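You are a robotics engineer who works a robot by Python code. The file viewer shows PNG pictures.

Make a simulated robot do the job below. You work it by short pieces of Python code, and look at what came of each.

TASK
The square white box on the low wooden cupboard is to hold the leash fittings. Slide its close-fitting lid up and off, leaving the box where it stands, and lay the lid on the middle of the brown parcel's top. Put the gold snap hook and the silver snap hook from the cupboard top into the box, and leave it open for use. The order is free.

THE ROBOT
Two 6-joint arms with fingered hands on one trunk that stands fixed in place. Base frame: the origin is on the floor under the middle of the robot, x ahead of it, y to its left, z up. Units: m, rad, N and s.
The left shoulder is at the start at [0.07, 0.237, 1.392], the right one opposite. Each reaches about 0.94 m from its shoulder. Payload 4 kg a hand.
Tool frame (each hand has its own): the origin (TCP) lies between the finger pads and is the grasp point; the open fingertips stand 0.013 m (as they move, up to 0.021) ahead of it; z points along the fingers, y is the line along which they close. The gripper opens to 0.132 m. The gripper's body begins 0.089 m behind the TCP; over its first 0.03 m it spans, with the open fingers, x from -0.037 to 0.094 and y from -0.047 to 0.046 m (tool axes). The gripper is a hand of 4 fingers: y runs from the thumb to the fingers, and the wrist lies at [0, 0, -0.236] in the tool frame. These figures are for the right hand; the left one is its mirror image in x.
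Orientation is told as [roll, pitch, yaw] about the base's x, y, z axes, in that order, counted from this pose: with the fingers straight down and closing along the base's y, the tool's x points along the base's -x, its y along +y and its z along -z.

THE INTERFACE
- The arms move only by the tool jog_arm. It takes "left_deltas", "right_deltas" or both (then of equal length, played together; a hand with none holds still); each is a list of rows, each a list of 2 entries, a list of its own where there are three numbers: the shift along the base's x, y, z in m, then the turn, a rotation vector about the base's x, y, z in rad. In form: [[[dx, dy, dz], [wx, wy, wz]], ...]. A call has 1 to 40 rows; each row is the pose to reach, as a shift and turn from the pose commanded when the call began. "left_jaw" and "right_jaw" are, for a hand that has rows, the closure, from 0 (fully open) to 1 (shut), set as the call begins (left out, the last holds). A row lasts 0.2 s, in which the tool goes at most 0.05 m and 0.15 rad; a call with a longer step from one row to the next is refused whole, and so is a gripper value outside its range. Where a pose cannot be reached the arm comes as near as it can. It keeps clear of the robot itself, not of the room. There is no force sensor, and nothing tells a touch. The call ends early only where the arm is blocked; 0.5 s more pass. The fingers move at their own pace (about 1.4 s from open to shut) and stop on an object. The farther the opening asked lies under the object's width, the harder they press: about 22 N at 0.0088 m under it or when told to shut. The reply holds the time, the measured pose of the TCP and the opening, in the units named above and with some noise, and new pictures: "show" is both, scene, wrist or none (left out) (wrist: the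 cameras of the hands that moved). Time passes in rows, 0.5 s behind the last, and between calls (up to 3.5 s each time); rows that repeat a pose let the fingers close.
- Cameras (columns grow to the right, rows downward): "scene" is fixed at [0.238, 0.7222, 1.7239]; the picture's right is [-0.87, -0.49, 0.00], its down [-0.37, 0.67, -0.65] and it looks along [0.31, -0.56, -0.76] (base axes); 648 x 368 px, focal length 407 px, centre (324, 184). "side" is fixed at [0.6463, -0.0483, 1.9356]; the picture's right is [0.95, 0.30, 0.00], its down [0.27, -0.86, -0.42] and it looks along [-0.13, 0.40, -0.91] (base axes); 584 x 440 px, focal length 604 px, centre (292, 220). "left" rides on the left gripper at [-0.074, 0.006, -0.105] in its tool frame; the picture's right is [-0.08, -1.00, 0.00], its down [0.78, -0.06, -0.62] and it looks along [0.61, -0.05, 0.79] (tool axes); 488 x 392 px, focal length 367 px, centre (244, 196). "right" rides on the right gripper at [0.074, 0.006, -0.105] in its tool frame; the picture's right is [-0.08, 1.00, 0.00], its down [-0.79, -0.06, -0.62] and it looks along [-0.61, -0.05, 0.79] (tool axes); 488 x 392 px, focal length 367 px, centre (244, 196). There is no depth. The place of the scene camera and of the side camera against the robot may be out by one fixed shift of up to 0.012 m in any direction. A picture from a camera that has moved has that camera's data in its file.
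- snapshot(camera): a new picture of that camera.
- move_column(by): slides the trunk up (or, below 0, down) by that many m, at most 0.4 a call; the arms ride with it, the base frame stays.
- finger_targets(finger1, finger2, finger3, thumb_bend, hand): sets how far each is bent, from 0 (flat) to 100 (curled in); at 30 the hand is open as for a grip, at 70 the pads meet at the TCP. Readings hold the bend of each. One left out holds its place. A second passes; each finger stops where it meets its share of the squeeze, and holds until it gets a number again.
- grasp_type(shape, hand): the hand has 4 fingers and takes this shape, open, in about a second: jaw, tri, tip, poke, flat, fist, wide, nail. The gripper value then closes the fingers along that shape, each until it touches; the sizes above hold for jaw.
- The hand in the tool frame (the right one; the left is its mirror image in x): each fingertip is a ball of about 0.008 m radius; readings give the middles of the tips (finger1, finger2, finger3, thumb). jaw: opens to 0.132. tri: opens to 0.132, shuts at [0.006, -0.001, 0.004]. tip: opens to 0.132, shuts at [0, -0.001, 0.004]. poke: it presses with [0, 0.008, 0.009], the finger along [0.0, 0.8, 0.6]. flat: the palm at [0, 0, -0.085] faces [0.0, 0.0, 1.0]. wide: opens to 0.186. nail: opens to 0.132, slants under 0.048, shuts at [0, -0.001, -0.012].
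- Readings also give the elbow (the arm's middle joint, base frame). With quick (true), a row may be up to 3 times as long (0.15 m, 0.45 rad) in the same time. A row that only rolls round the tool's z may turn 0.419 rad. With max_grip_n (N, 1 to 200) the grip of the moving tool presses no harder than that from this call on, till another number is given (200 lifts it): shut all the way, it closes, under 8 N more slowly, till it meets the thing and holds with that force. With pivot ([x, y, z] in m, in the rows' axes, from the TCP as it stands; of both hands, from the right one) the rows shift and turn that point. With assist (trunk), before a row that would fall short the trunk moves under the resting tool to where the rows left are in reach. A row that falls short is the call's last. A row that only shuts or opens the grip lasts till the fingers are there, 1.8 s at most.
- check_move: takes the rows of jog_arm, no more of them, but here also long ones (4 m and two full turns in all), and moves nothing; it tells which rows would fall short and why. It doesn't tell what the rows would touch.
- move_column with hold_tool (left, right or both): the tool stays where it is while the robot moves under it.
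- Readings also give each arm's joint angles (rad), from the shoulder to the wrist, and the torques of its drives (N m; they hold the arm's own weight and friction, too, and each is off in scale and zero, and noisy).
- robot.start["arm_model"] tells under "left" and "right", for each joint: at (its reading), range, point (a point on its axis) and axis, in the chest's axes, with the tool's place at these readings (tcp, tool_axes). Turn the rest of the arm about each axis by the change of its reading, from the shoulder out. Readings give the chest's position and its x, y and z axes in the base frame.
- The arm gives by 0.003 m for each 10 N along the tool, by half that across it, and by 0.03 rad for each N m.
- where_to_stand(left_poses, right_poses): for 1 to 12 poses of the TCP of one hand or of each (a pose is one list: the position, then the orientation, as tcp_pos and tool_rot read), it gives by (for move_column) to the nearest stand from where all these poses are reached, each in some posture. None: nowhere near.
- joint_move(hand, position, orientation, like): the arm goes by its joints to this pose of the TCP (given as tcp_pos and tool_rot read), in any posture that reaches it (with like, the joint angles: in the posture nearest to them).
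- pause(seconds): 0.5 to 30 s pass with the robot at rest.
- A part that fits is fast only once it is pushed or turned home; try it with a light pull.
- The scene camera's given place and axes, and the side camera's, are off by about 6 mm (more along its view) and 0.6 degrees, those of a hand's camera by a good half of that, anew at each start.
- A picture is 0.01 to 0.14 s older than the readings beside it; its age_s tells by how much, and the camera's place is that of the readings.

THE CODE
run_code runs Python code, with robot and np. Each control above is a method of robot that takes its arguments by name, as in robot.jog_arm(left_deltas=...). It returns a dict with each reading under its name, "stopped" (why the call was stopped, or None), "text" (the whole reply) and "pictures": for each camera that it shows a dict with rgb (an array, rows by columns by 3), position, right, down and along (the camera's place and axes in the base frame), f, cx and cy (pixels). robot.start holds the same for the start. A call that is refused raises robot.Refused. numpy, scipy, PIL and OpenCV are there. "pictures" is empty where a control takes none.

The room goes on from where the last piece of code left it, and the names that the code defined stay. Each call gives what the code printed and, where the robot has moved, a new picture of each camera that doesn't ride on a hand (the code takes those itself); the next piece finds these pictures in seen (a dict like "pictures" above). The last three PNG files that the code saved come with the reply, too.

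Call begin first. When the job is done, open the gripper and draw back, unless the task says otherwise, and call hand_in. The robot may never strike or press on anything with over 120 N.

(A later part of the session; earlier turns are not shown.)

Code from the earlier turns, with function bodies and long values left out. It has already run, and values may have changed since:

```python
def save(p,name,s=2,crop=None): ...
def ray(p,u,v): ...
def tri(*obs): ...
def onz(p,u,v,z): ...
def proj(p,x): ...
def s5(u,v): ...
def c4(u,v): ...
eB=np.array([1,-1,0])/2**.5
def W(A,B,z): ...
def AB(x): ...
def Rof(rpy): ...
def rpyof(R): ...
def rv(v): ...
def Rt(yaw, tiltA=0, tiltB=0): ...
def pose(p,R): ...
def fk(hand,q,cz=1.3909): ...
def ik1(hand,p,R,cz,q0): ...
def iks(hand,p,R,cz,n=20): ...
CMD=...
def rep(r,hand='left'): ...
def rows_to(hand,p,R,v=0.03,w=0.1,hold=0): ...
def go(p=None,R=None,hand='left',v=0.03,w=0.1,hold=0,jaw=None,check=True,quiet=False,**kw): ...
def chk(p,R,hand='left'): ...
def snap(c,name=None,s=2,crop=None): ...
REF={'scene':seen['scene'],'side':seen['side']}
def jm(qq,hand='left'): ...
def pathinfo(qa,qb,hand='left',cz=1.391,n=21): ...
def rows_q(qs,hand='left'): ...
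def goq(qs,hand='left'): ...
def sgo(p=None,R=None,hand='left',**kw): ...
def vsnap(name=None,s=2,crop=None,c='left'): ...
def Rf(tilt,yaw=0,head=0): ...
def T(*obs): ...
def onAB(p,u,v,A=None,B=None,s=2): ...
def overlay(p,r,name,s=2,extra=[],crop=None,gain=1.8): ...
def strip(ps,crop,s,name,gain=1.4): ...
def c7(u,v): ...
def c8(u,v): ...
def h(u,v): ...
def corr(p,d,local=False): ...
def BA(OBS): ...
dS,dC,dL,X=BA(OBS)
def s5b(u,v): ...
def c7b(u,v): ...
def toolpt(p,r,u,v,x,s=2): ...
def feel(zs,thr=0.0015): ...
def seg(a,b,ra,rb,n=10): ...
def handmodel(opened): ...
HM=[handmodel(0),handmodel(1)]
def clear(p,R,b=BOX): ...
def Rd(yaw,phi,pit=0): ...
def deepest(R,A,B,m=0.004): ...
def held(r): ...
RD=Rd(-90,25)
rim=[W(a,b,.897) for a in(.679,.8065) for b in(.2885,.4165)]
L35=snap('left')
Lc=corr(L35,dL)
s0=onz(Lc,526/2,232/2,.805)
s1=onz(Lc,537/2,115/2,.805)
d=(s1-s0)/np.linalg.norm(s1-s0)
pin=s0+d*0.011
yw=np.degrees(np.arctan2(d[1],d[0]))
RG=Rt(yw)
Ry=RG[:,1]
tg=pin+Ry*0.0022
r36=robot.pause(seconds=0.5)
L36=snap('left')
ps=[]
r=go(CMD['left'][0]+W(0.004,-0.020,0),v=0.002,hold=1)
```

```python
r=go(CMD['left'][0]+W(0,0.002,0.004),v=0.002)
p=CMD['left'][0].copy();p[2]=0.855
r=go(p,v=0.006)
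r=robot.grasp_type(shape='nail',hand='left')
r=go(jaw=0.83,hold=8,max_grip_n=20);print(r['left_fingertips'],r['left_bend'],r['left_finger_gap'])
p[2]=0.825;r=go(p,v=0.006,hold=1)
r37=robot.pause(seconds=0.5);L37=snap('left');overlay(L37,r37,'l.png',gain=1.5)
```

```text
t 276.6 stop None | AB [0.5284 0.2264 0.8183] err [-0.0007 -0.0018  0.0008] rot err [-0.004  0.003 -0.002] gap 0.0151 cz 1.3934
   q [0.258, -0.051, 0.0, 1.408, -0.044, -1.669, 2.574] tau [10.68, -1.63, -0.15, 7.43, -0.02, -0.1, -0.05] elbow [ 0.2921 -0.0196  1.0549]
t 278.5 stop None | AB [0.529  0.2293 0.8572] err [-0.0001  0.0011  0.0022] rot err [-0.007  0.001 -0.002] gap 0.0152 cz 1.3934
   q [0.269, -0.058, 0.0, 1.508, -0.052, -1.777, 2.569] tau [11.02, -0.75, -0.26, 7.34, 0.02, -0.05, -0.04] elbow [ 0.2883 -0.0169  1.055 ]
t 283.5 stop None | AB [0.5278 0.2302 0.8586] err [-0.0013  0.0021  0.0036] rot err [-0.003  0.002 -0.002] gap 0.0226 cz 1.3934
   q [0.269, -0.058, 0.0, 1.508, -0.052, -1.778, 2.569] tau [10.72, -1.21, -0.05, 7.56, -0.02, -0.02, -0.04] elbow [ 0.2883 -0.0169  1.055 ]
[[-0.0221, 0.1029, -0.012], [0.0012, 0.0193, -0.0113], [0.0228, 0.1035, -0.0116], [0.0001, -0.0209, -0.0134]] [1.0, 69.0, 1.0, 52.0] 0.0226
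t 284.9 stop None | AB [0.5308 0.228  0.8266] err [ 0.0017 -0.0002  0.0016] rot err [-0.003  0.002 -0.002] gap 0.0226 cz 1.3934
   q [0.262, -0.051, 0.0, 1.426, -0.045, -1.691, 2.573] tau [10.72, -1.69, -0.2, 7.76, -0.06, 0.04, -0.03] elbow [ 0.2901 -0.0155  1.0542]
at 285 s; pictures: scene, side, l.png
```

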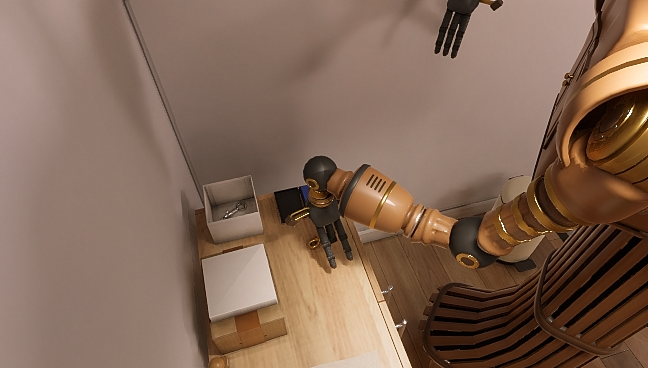

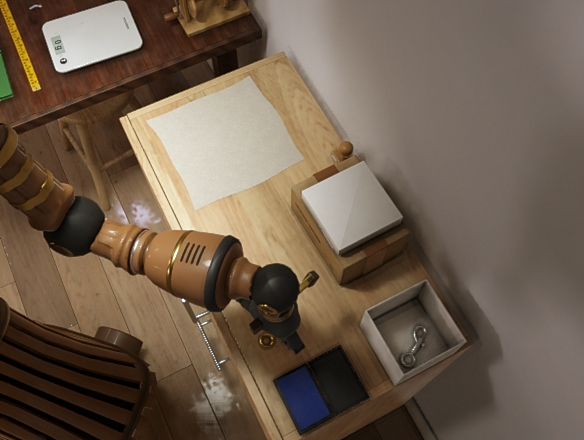

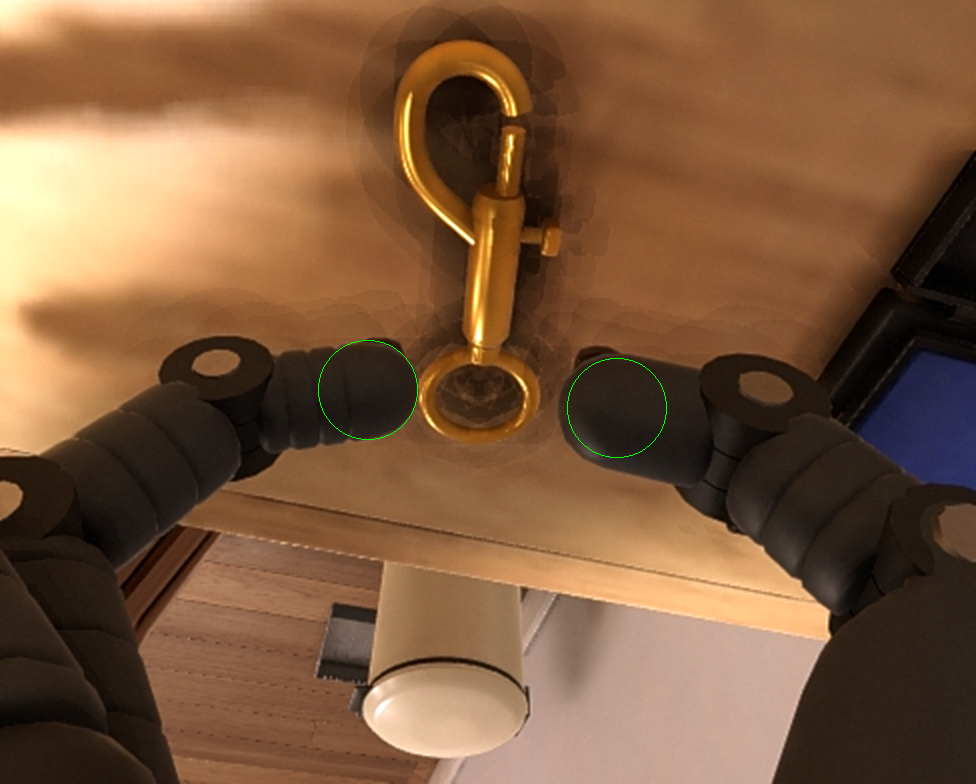

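```python
Lc=corr(L37,dL)
s0=onz(Lc,486/2,345/2,.805);s1=onz(Lc,499/2,198/2,.805);print(AB(s0),AB(s1),AB(onz(Lc,552/2,240/2,.805)))
d=(s1-s0)/np.linalg.norm(s1-s0);pin=s0+d*0.013;yw=np.degrees(np.arctan2(d[1],d[0]));print(AB(pin),yw)
Ry=CMD['left'][1][:,1];tg=pin+Ry*0.001;print(AB(tg))
r=go([tg[0],tg[1],0.805],v=0.004,hold=1)
r=feel([0.800,0.798,0.796,0.795,0.794],thr=0.005)
r38=robot.pause(seconds=0.5);rep(r38);L38=snap('left');overlay(L38,r38,'l.png',gain=1.8)
```

```text
[0.5175 0.2304 0.805 ] [0.5488 0.2238 0.805 ] [0.5436 0.2356 0.805 ]
[0.5302 0.2277 0.805 ] 56.85606287901133
[0.53   0.2267 0.805 ]
t 287.0 stop None | AB [0.53   0.2261 0.8094] err [ 0.     -0.0007  0.0044] rot err [-0.003  0.002 -0.002] gap 0.0226 cz 1.3934
   q [0.258, -0.045, 0.0, 1.377, -0.038, -1.639, 2.574] tau [10.82, -1.5, -0.09, 7.35, -0.06, 0.03, 0.01] elbow [ 0.2912 -0.0191  1.0552]
0.8 0.0021 [10.81, -1.31, -0.2, 7.73] [-0.012, -0.0113, -0.0116, -0.0134]
0.798 0.0011 [10.42, -1.54, -0.13, 7.8] [-0.012, -0.0113, -0.0116, -0.0134]
0.796 0.0011 [10.84, -1.21, -0.16, 7.45] [-0.012, -0.0113, -0.0116, -0.0134]
0.795 0.0024 [10.47, -0.45, -0.13, 7.71] [-0.012, -0.0113, -0.0116, -0.0134]
0.794 0.003 [10.27, -1.11, -0.16, 6.94] [-0.012, -0.0113, -0.0116, -0.0134]
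t 290.9 stop None | AB [0.5291 0.2251 0.7972] err [-0.0009 -0.0016  0.0032] rot err [-0.006  0.002 -0.001] gap 0.023 cz 1.3934
   q [0.258, -0.044, 0.0, 1.344, -0.037, -1.604, 2.574] tau [9.72, -1.09, -0.04, 7.19, 0.09, 0.11, -0.05] elbow [ 0.2944 -0.0234  1.0552]
at 291 s; pictures: scene, side, l.png
```

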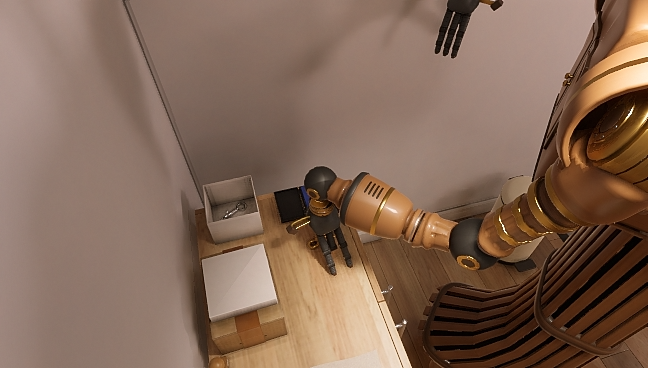

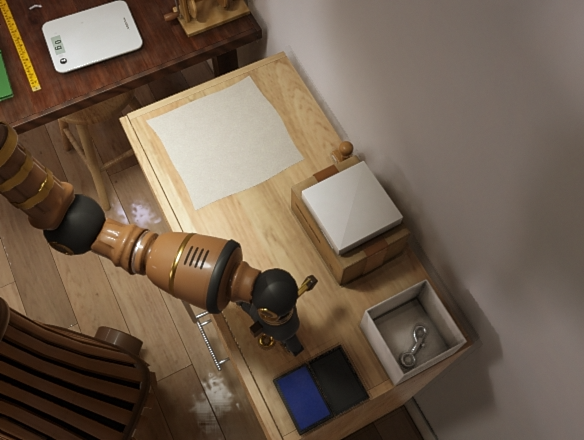

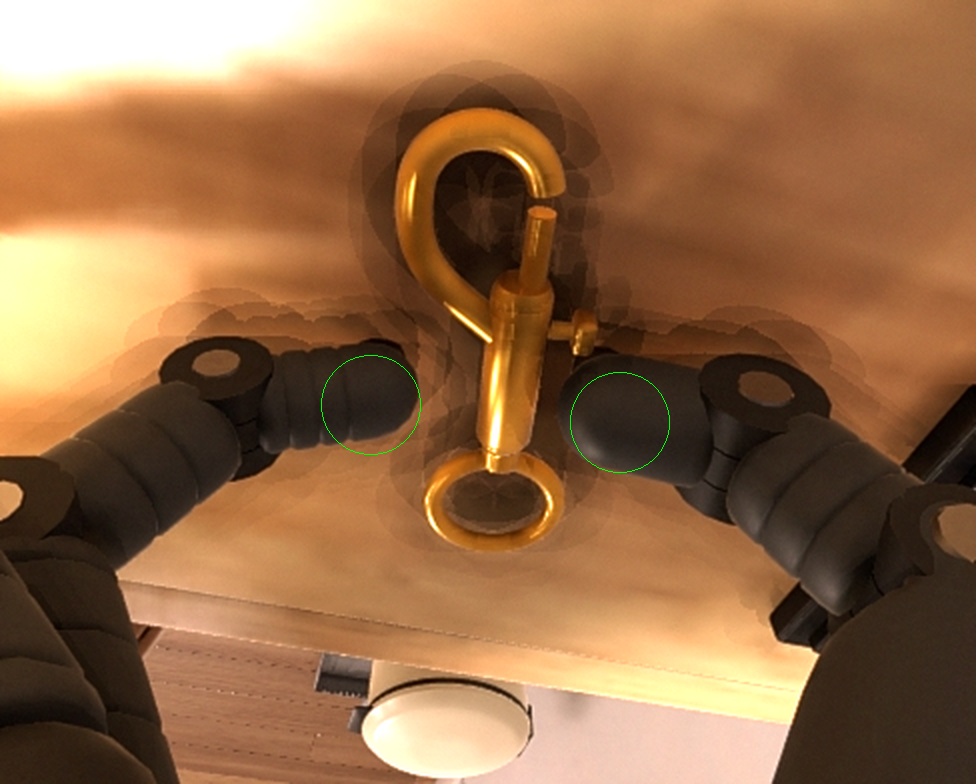

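```python
p=CMD['left'][0]-Ry*0.002;p[2]=0.795
r=go(p,v=0.002,quiet=True)
r=feel([0.7935,0.793],thr=0.006)
r=go(jaw=1.0,hold=8,max_grip_n=5);print(r['left_fingertips'],r['left_bend'])
La=snap('left')
r=go(CMD['left'][0]+[0,0,0.016],v=0.006,hold=1);print(r['left_fingertips'],r['left_bend'])
Lb=snap('left')
r39=robot.pause(seconds=5);rep(r39);print(r39['left_fingertips']);L39=snap('left')
strip([La,Lb,L39],(170,40,340,310),3,'s.png',1.6)
```

```text
0.7935 0.0049 [9.73, -0.77, -0.23, 6.01] [-0.012, -0.0113, -0.0116, -0.0121]
0.793 0.0053 [9.31, -1.62, -0.21, 6.18] [-0.012, -0.0113, -0.0116, -0.0121]
t 295.0 stop None | AB [0.5287 0.2259 0.797 ] err [-0.0017 -0.0028  0.004 ] rot err [ 0.01   0.011 -0.001] gap 0.0054 cz 1.392
   q [0.269, -0.051, 0.0, 1.326, -0.059, -1.609, 2.578] tau [9.84, -2.8, -0.06, 6.13, 0.45, 1.06, -0.02] elbow [ 0.2915 -0.0126  1.055 ]
[[-0.0232, 0.0973, -0.0076], [-0.0002, 0.009, -0.0113], [0.0229, 0.0968, -0.0076], [-0.0003, -0.0132, -0.013]] [6.0, 74.0, 7.0, 90.0]
t 296.3 stop None | AB [0.5292 0.2291 0.8099] err [-0.0012  0.0004  0.0009] rot err [-0.002 -0.001 -0.004] gap 0.0053 cz 1.393
   q [0.262, -0.051, 0.0, 1.379, -0.047, -1.639, 2.574] tau [10.46, -1.02, -0.11, 7.66, 0.01, 0.05, -0.04] elbow [ 0.288  -0.0185  1.0584]
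[[-0.0228, 0.0873, 0.0007], [-0.0002, 0.009, -0.0113], [0.0227, 0.0825, 0.0022], [-0.0003, -0.0132, -0.013]] [17.0, 74.0, 22.0, 89.0]
t 301.3 stop None | AB [0.5293 0.229  0.8098] err [-0.0011  0.0003  0.0008] rot err [-0.005 -0.    -0.001] gap 0.0053 cz 1.393
   q [0.262, -0.051, 0.0, 1.377, -0.047, -1.639, 2.574] tau [10.68, -1.21, -0.21, 7.55, -0.01, 0.0, -0.06] elbow [ 0.288  -0.0185  1.0584]
[[-0.0229, 0.0822, 0.0017], [-0.0002, 0.009, -0.0113], [0.0227, 0.0825, 0.0022], [-0.0003, -0.0132, -0.013]]
at 301 s; pictures: scene, side, s.png
```

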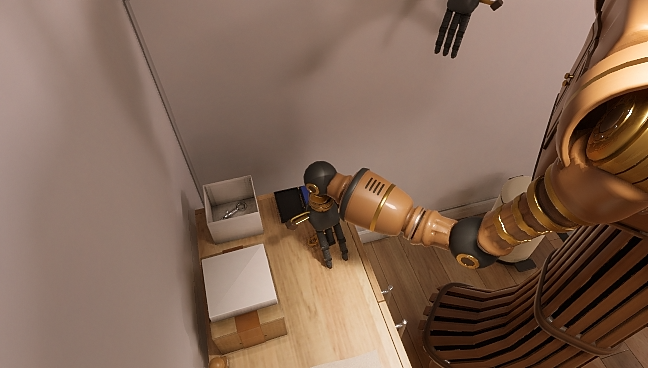

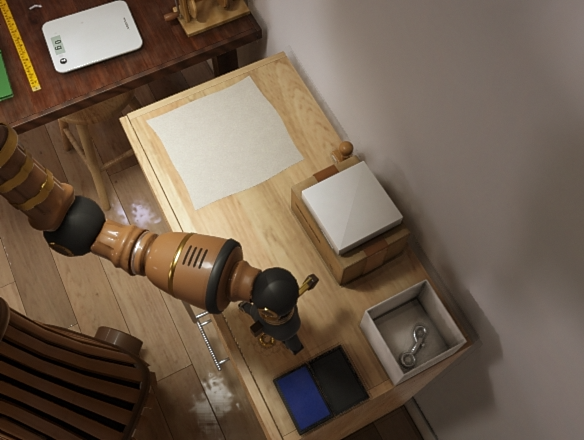

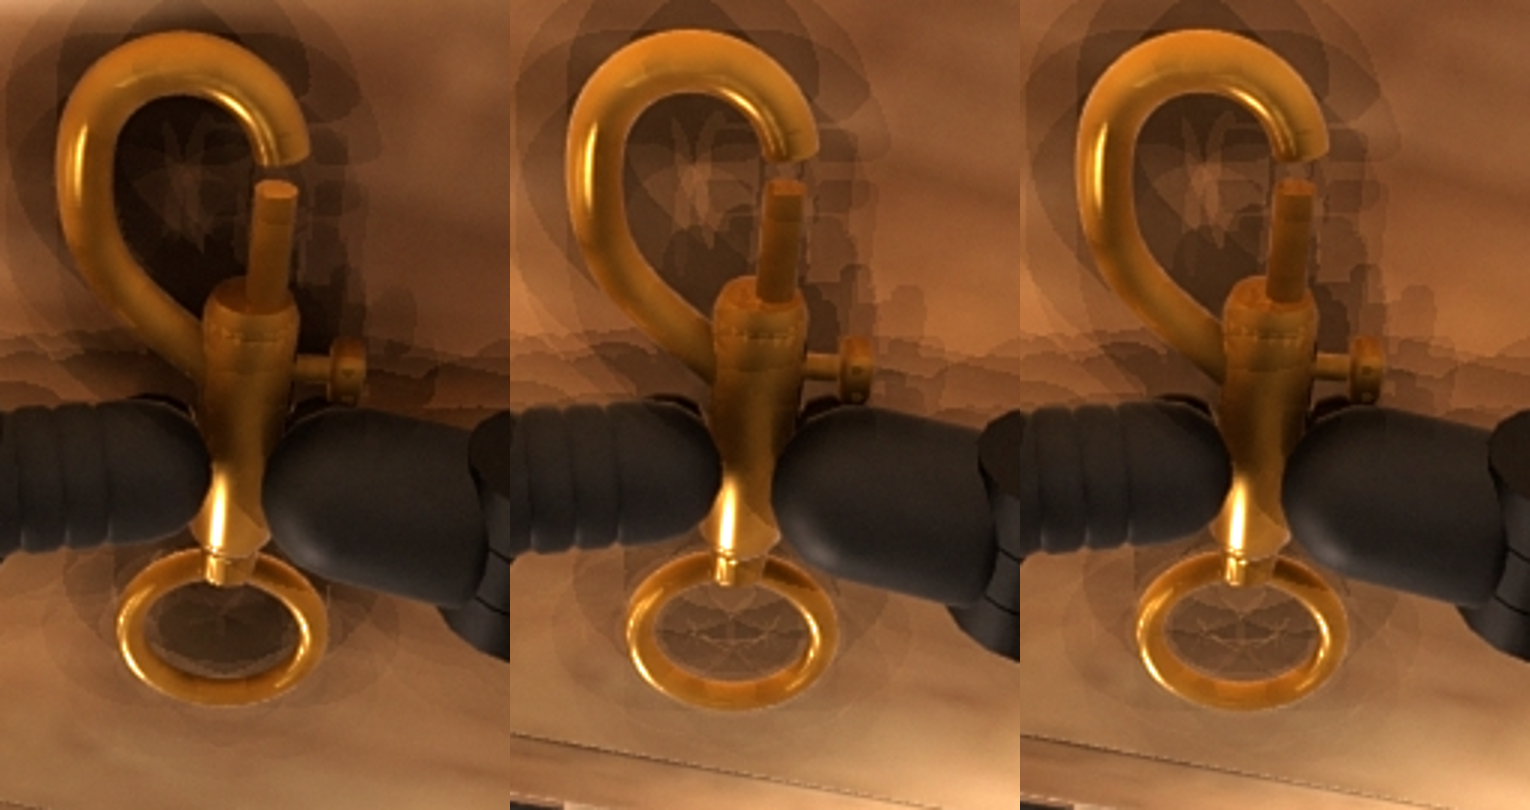

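```python
r=sgo(W(.535,.22,.85),v=0.006);held(r);print(r['left_fingertips'])
r=sgo(W(.55,.20,.86),Rt(-15),v=0.01,w=0.06);held(r)
r=sgo(W(.58,.19,.87),Rd(-90,0),v=0.01,w=0.06);held(r);print(r['left_fingertips'],r['left_bend'])
r40=robot.pause(seconds=0.5);L40=snap('left');overlay(L40,r40,'l.png',gain=1.5)
def toolz(p,r,u,v,z,s=2):
    Rm=Rof(r['left_tool_rot']);t=np.array(r['left_tcp_pos']);o,d=ray(p,u/s,v/s);o=Rm.T@(o-t);d=Rm.T@d
    return (o+d*(z-o[2])/d[2]).round(4)
for uv in [(465,100),(378,190),(400,130),(545,180),(485,550),(420,500),(557,505)]: print(uv,toolz(L40,r40,*uv,-0.007))
```

```text
t 303.3 stop None | AB [0.5357 0.2189 0.8522] err [ 0.0007 -0.0011  0.0022] rot err [-0.003 -0.001 -0.001] gap 0.0053 cz 1.393
   q [0.258, -0.031, 0.0, 1.506, -0.028, -1.763, 2.567] tau [10.89, -0.76, -0.21, 7.51, -0.01, 0.04, -0.05] elbow [ 0.2938 -0.0247  1.056 ]
   pinch 0.0222 0.0053
[[-0.0229, 0.0822, 0.0017], [-0.0002, 0.009, -0.0113], [0.0227, 0.0825, 0.0022], [-0.0003, -0.0132, -0.013]]
t 308.0 stop None | AB [0.5515 0.1994 0.8626] err [ 0.0015 -0.0006  0.0026] rot err [0.003 0.004 0.004] gap 0.0053 cz 1.393
   q [0.255, 0.028, 0.0, 1.538, 0.024, -1.796, 1.311] tau [10.64, 0.85, -0.18, 7.86, 0.07, -0.05, 0.02] elbow [ 0.3108 -0.04    1.0556]
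   pinch 0.0222 0.0053
t 312.7 stop None | AB [0.5796 0.1892 0.8724] err [-0.0004 -0.0008  0.0024] rot err [ 0.004  0.004 -0.001] gap 0.0053 cz 1.393
   q [0.298, 0.094, 0.0, 1.506, 0.089, -1.806, -0.007] tau [11.55, 2.34, -0.06, 7.45, 0.07, 0.07, 0.02] elbow [ 0.3338 -0.0455  1.0608]
   pinch 0.0222 0.0053
[[-0.0229, 0.0822, 0.0017], [-0.0002, 0.009, -0.0113], [0.0227, 0.0825, 0.0022], [-0.0003, -0.0132, -0.013]] [21.0, 74.0, 22.0, 89.0]
(465, 100) [-0.047   0.0072 -0.007 ]
(378, 190) [-0.0341  0.0184 -0.007 ]
(400, 130) [-0.0426  0.0155 -0.007 ]
(545, 180) [-0.0374 -0.0043 -0.007 ]
(485, 550) [ 0.0401 -0.002  -0.007 ]
(420, 500) [ 0.0267  0.0113 -0.007 ]
(557, 505) [ 0.026  -0.0147 -0.007 ]
at 313 s; pictures: scene, side, l.png
```

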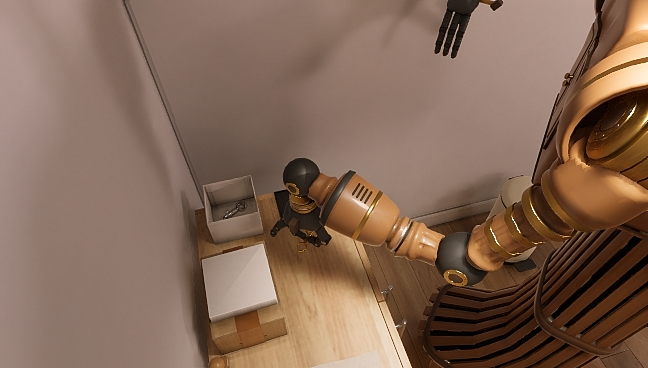

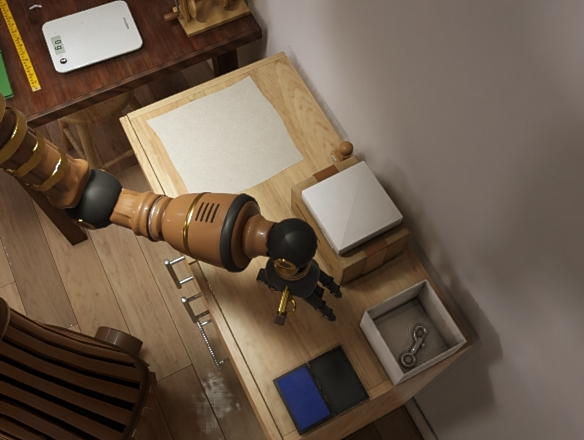

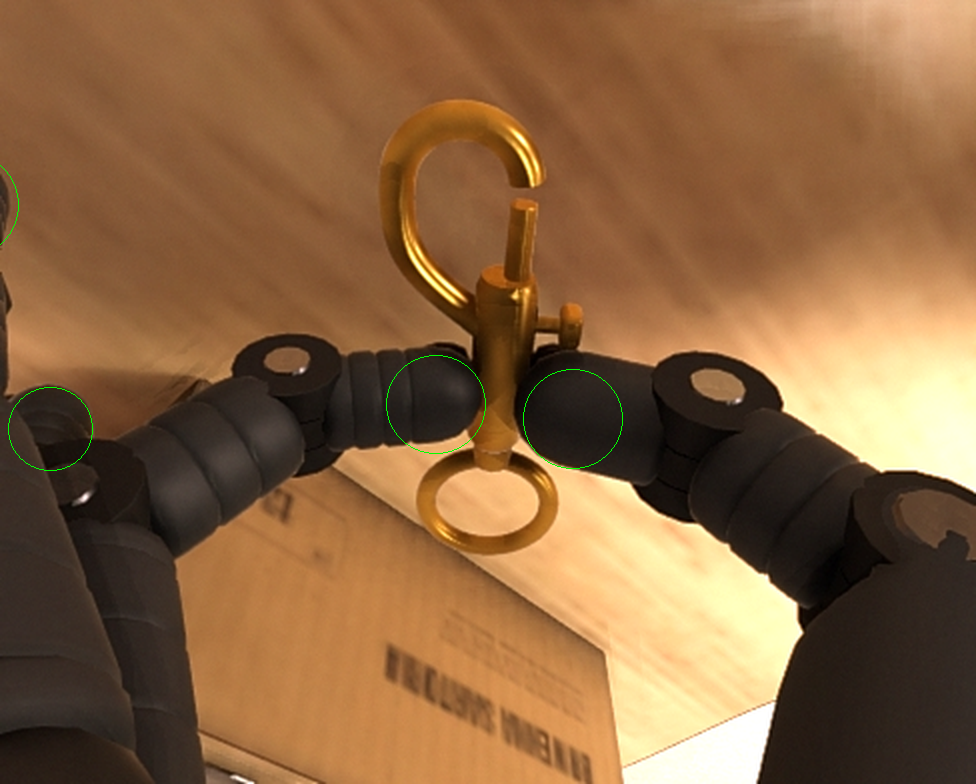

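```python
def handmodel2():
    B=[]
    f=[(0,.0095,-.0114),(0,.030,-.019),(0,.0495,-.045),(0,.036,-.095)]
    t=[(0,-.0135,-.013),(0,-.033,-.018),(0,-.053,-.044),(0,-.036,-.095)]
    B+=seg(f[0],f[1],.008,.010)+seg(f[1],f[2],.010,.011)+seg(f[2],f[3],.011,.011)
    B+=seg(t[0],t[1],.0095,.011)+seg(t[1],t[2],.011,.012)+seg(t[2],t[3],.013,.014)
    for x in(-.023,.023): B+=seg((x,.036,-.095),(x,.082,.002),.011,.010,20)
    for x in (-.027,0,.027):
        for y in(-.037,.037):B+=seg((x,y,-.099),(x,y,-.14),.010,.010,4)
    B+=seg((-.04,0,-.115),(-.08,0,-.108),.015,.02,5)+seg((.04,0,-.13),(.055,0,-.13),.015,.015,2)
    B+=seg((-.035,.006,-.007),(.027,-.002,-.007),.014,.014,6)
    return np.array([b[0] for b in B]),np.array([b[1] for b in B])
HM[0]=handmodel2()
for phi in (25,30):
  Rr_=Rd(-90,phi);out=[]
  for A_ in np.arange(.754,.772,.002):
    for B_ in np.arange(.358,.378,.002): out.append((deepest(Rr_,A_,B_),A_,B_))
  out.sort();print(phi,np.round(out[:8],3).tolist())
r=sgo(W(.62,.23,.945),Rd(-90,10),v=0.008,w=0.04);held(r)
r=sgo(W(.748,.358,.945),RD,v=0.01,w=0.04);held(r)
r=robot.move_column(by=-0.11,hold_tool='left');rep(r);CMD['right'][0]=np.array(r['right_tcp_pos']);held(r);print(r['left_fingertips'])
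r41=robot.pause(seconds=0.5);L41=snap('left');overlay(L41,r41,'l.png',gain=1.6,extra=rim)
```

```text
25 [[0.862, 0.758, 0.368], [0.862, 0.76, 0.368], [0.862, 0.762, 0.368], [0.862, 0.764, 0.368], [0.862, 0.766, 0.368], [0.862, 0.768, 0.368], [0.865, 0.756, 0.366], [0.865, 0.756, 0.368]]
30 [[0.862, 0.756, 0.366], [0.862, 0.756, 0.368], [0.862, 0.758, 0.366], [0.862, 0.758, 0.368], [0.862, 0.76, 0.366], [0.862, 0.76, 0.368], [0.862, 0.762, 0.366], [0.862, 0.762, 0.368]]
t 316.8 stop None | AB [0.6184 0.2285 0.9463] err [-0.0016 -0.0015  0.0013] rot err [0.002 0.001 0.004] gap 0.0053 cz 1.393
   q [0.38, 0.098, 0.0, 1.597, 0.094, -1.803, 0.003] tau [12.33, 1.57, -0.2, 7.65, 0.03, 0.29, -0.04] elbow [ 0.3547 -0.0279  1.0755]
   pinch 0.0222 0.0053
t 321.2 stop None | AB [0.7452 0.3577 0.9464] err [-0.0028 -0.0003  0.0014] rot err [-0.     0.001  0.004] gap 0.0054 cz 1.393
   q [0.756, 0.065, 0.0, 0.925, 0.063, -1.248, -0.038] tau [16.81, 1.76, -0.12, 8.44, 0.11, 0.52, -0.03] elbow [0.4239 0.0555 1.1539]
   pinch 0.0222 0.0054
t 323.5 stop None | AB [0.7474 0.3581 0.9464] err [-0.0006  0.0001  0.0014] rot err [-0.001  0.     0.004] gap 0.0054 cz 1.2817
   q [0.824, 0.072, 0.0, 1.134, 0.065, -1.522, -0.028] tau [17.13, 1.44, -0.21, 7.73, 0.04, 0.69, -0.05] elbow [0.4354 0.0634 1.0617]
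   pinch 0.0222 0.0054
[[-0.0229, 0.0822, 0.0017], [-0.0002, 0.009, -0.0113], [0.0227, 0.0825, 0.0022], [-0.0003, -0.0132, -0.013]]
at 324 s; pictures: scene, side, l.png
```

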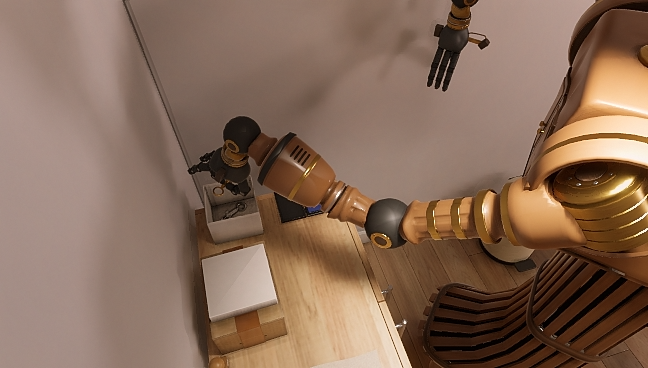

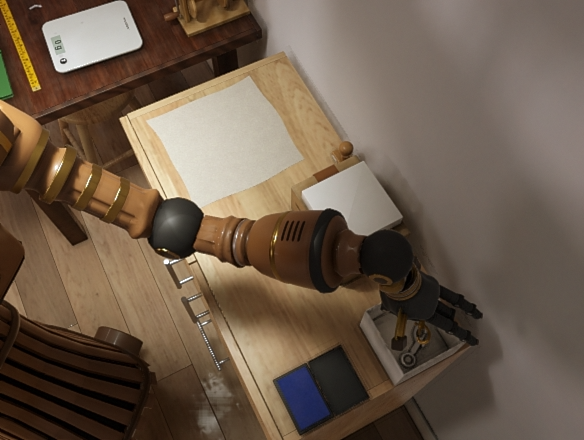

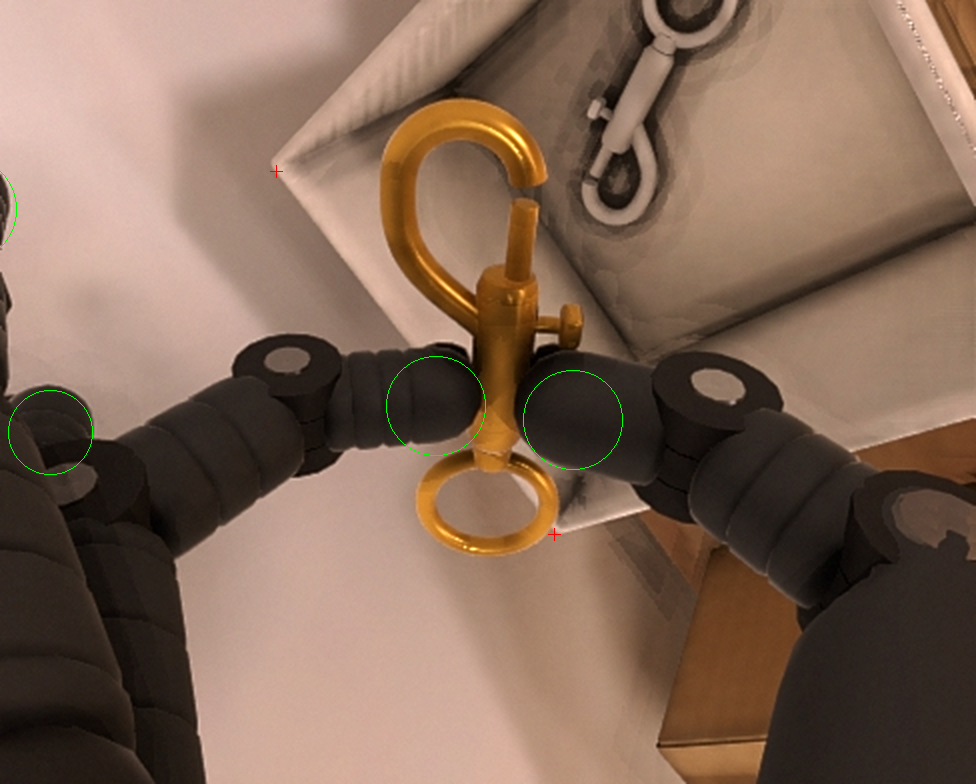

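```python
S0=snap('side')
r=sgo(W(.761,.367,.915),v=0.006);held(r)
r=sgo(W(.761,.367,.875),v=0.004,hold=0);held(r)
r=sgo(W(.761,.367,.859),v=0.002,hold=1);held(r);print(r['left_fingertips'])
S2=snap('side');La=snap('left')
r=go(jaw=0.87,hold=7);print(r['left_fingertips'])
r42=robot.pause(seconds=1.0);L42=snap('left');overlay(L42,r42,'l.png',gain=1.6,extra=rim)
S3=snap('side')
strip([S0,S2,S3],(350,270,500,395),3.4,'s.png')
```

```text
t 325.6 stop None | AB [0.7596 0.3667 0.9155] err [-0.0014 -0.0003  0.0005] rot err [-0.     0.     0.002] gap 0.0054 cz 1.2818
   q [0.85, 0.072, 0.0, 0.99, 0.065, -1.407, -0.037] tau [17.61, 1.72, -0.11, 8.26, 0.08, 0.53, -0.02] elbow [0.4368 0.0672 1.0712]
   pinch 0.0222 0.0054
t 327.8 stop None | AB [0.7588 0.3672 0.8757] err [-0.0022  0.0002  0.0007] rot err [-0.     0.002  0.003] gap 0.0054 cz 1.2817
   q [0.829, 0.068, 0.0, 0.909, 0.063, -1.306, -0.04] tau [17.72, 0.56, -0.18, 8.47, 0.04, 0.67, 0.01] elbow [0.4348 0.0677 1.0617]
   pinch 0.0222 0.0054
t 329.9 stop None | AB [0.7601 0.3671 0.8589] err [-0.0009  0.0001 -0.0001] rot err [-0.     0.002  0.003] gap 0.0054 cz 1.2818
   q [0.829, 0.068, 0.0, 0.862, 0.065, -1.258, -0.044] tau [17.67, 0.73, -0.2, 8.4, 0.06, 0.56, -0.03] elbow [0.4348 0.0677 1.0617]
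   pinch 0.0222 0.0054
[[-0.0229, 0.0822, 0.0017], [-0.0002, 0.009, -0.0113], [0.0227, 0.0825, 0.0022], [-0.0003, -0.0132, -0.013]]
t 332.4 stop None | AB [0.76   0.367  0.8591] err [-0.001  -0.      0.0001] rot err [-0.     0.002  0.003] gap 0.0178 cz 1.2818
   q [0.829, 0.068, 0.0, 0.864, 0.065, -1.258, -0.044] tau [17.62, 1.14, -0.13, 8.05, 0.05, 0.56, -0.04] elbow [0.4348 0.0677 1.0617]
[[-0.0227, 0.1015, -0.011], [0.0, 0.0162, -0.0107], [0.0224, 0.103, -0.0118], [0.0006, -0.0182, -0.0136]]
at 333 s; pictures: scene, side, l.png, s.png
```

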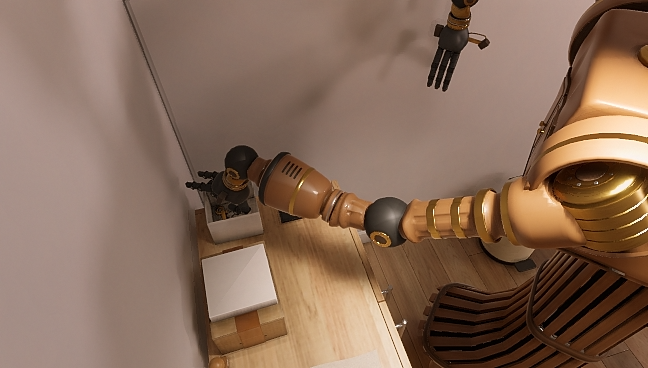

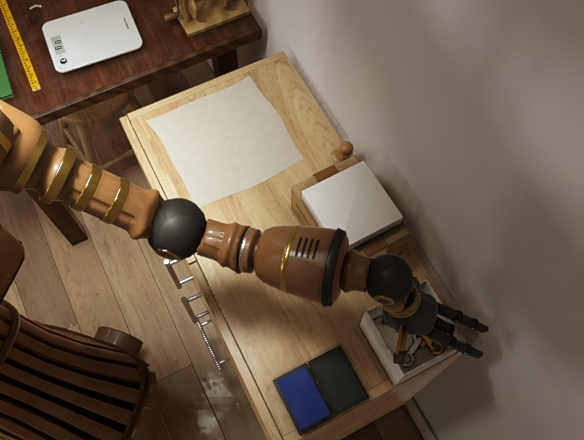

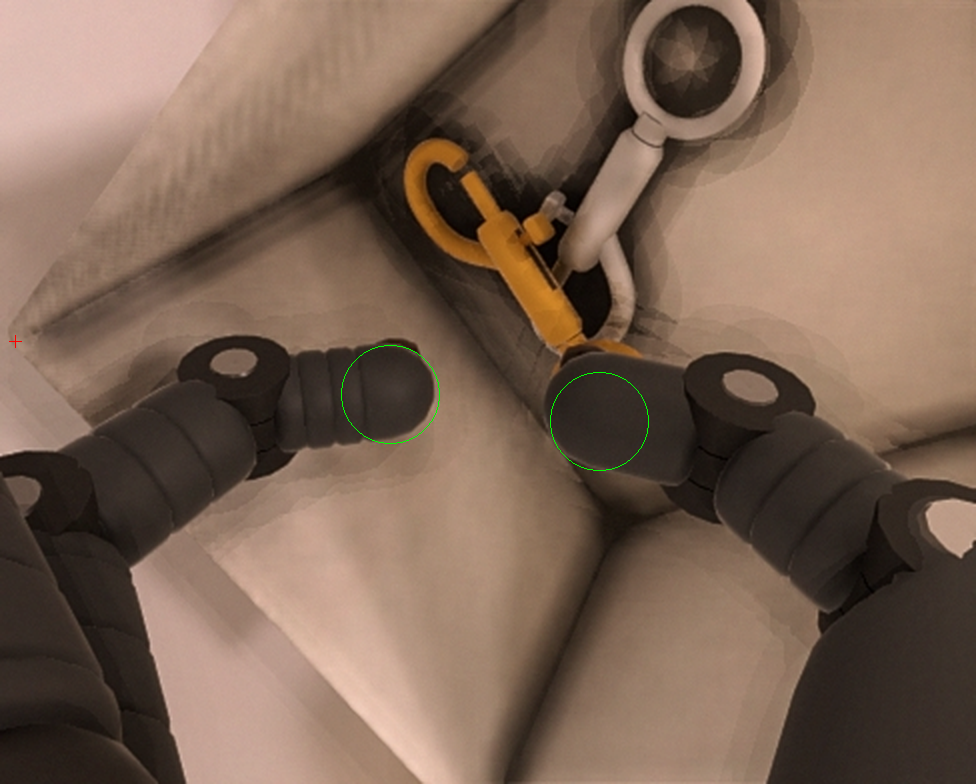

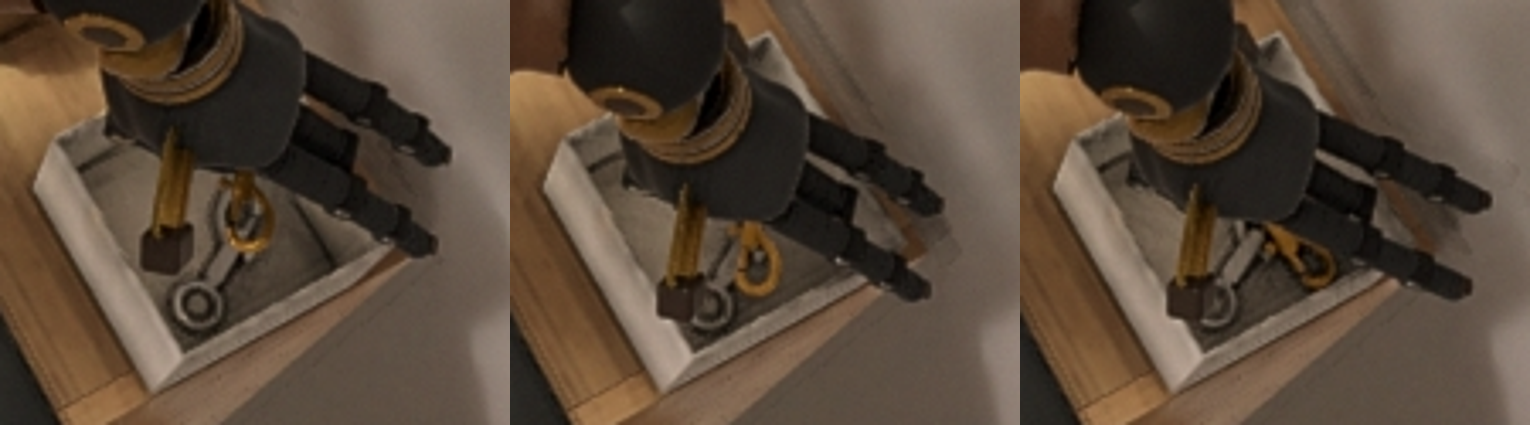

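```python
r=sgo(W(.761,.367,.915),v=0.006)
r=sgo(W(.74,.35,.965),v=0.01)
r=robot.move_column(by=0.11,hold_tool='left');rep(r)
r=sgo(W(.62,.26,1.05),Rd(-90,45),v=0.02,w=0.08)
r=sgo(W(.52,.12,1.12),Rd(-90,60),v=0.02,w=0.08)
r=robot.grasp_type(shape='jaw',hand='left')
r=go(jaw=0.0,hold=3,max_grip_n=200)
r=robot.pause(seconds=3);rep(r);print(r['right_finger_gap'],r['right_tcp_pos'])
SF=snap('side');CF=snap('scene')
strip([REF['side'],SF],(130,40,500,440),2,'s.png',1.2);strip([REF['scene3'],CF],(185,160,365,368),4,'c.png',1.1)
save(SF,'b.png',6,(280,135,490,400))
```

```text
t 335.9 stop None | AB [0.7587 0.3659 0.9164] err [-0.0023 -0.0011  0.0014] rot err [-0.     0.002  0.003] gap 0.0178 cz 1.2818
   q [0.852, 0.073, 0.0, 0.986, 0.066, -1.403, -0.038] tau [17.86, 1.67, -0.1, 7.69, 0.05, 0.51, -0.05] elbow [0.4396 0.0701 1.0689]
t 337.5 stop None | AB [0.7389 0.3478 0.9643] err [-0.0011 -0.0022 -0.0007] rot err [-0.001 -0.001  0.004] gap 0.0178 cz 1.2818
   q [0.801, 0.079, 0.0, 1.227, 0.072, -1.592, -0.024] tau [17.02, 0.75, -0.28, 7.54, 0.03, 0.48, -0.03] elbow [0.4334 0.0592 1.0574]
t 339.7 stop None | AB [0.7384 0.3477 0.9643] err [-0.0016 -0.0023 -0.0007] rot err [-0.     0.001  0.007] gap 0.0178 cz 1.3913
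   q [0.716, 0.072, 0.0, 1.049, 0.068, -1.332, -0.033] tau [16.39, 0.87, -0.13, 8.3, 0.07, 0.47, -0.01] elbow [0.4195 0.0458 1.1427]
t 342.1 stop None | AB [0.6185 0.2576 1.0488] err [-0.0015 -0.0024 -0.0012] rot err [-0.005  0.001  0.004] gap 0.0178 cz 1.3912
   q [0.154, 0.082, 0.0, 2.039, 0.068, -1.407, 0.044] tau [9.31, 1.86, -0.24, 7.2, 0.07, 0.78, -0.04] elbow [ 0.2967 -0.0792  1.0459]
Traceback (most recent call last):
  File "code76", line 6, in <module>
    r=sgo(W(.52,.12,1.12),Rd(-90,60),v=0.02,w=0.08)
  File "code23", line 6, in sgo
    raise RuntimeError(t)
RuntimeError: left hand would fall short: row 8, 9, 10 (row 8: joint 3 at its end (1 is at the shoulder); short by 0.007 m and 0.0 rad; no clear posture reaches the last pose from here; it does with the tool turned by [0.0, -0.524, 0.0] rad about the base axes; with assist the robot looks for a place from which the rows are in reach)
left fingertips at the last pose, as now bent (base frame): [[0.492, 0.261, 1.212], [0.45, 0.284, 1.14], [0.492, 0.307, 1.215], [0.431, 0.284, 1.11]]
at 342 s; pictures: scene, side
```

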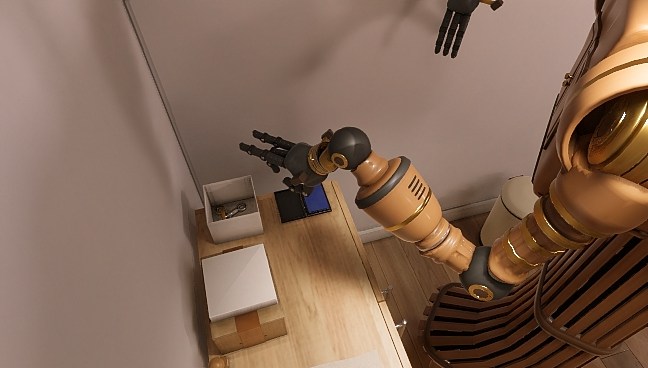

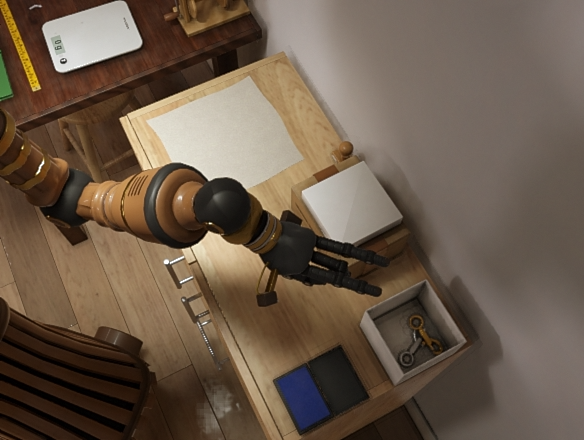

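```python
r=sgo(W(.55,.19,1.12),Rd(-90,62),v=0.02,w=0.08)
r=robot.grasp_type(shape='jaw',hand='left')
r=go(jaw=0.0,hold=3,max_grip_n=200)
r=robot.pause(seconds=3);rep(r);print(r['right_finger_gap'],r['right_tcp_pos'])
SF=snap('side');CF=snap('scene')
strip([REF['side'],SF],(130,40,500,440),2,'s.png',1.2);strip([REF['scene3'],CF],(185,160,365,368),4,'c.png',1.1)
save(SF,'b.png',5,(270,130,500,400))
```

```text
t 344.6 stop None | AB [0.5513 0.1889 1.1197] err [ 0.0013 -0.0011 -0.0003] rot err [ 0.003 -0.001  0.003] gap 0.0178 cz 1.3912
   q [-0.194, 0.171, 0.0, 2.461, 0.049, -1.183, 0.145] tau [4.29, 2.82, -0.15, 7.05, -0.02, 1.05, 0.02] elbow [ 0.2365 -0.1875  1.0405]
t 346.5 stop None | AB [0.5514 0.1889 1.1197] err [ 0.0014 -0.0011 -0.0003] rot err [ 0.003 -0.001  0.003] gap 0.131 cz 1.3912
   q [-0.194, 0.173, 0.0, 2.461, 0.049, -1.183, 0.145] tau [3.79, 2.3, -0.09, 7.06, -0.07, 1.09, -0.02] elbow [ 0.2365 -0.1875  1.0405]
t 349.5 stop None | AB [0.5514 0.1889 1.1197] err [ 0.0014 -0.0011 -0.0003] rot err [ 0.003 -0.001  0.003] gap 0.131 cz 1.3912
   q [-0.194, 0.173, 0.0, 2.461, 0.049, -1.183, 0.145] tau [3.84, 2.46, -0.12, 7.26, -0.08, 1.07, -0.04] elbow [ 0.2365 -0.1875  1.0405]
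0.1322 [0.4348, -0.3702, 1.1104]
at 350 s; pictures: scene, side, s.png, c.png, b.png
```

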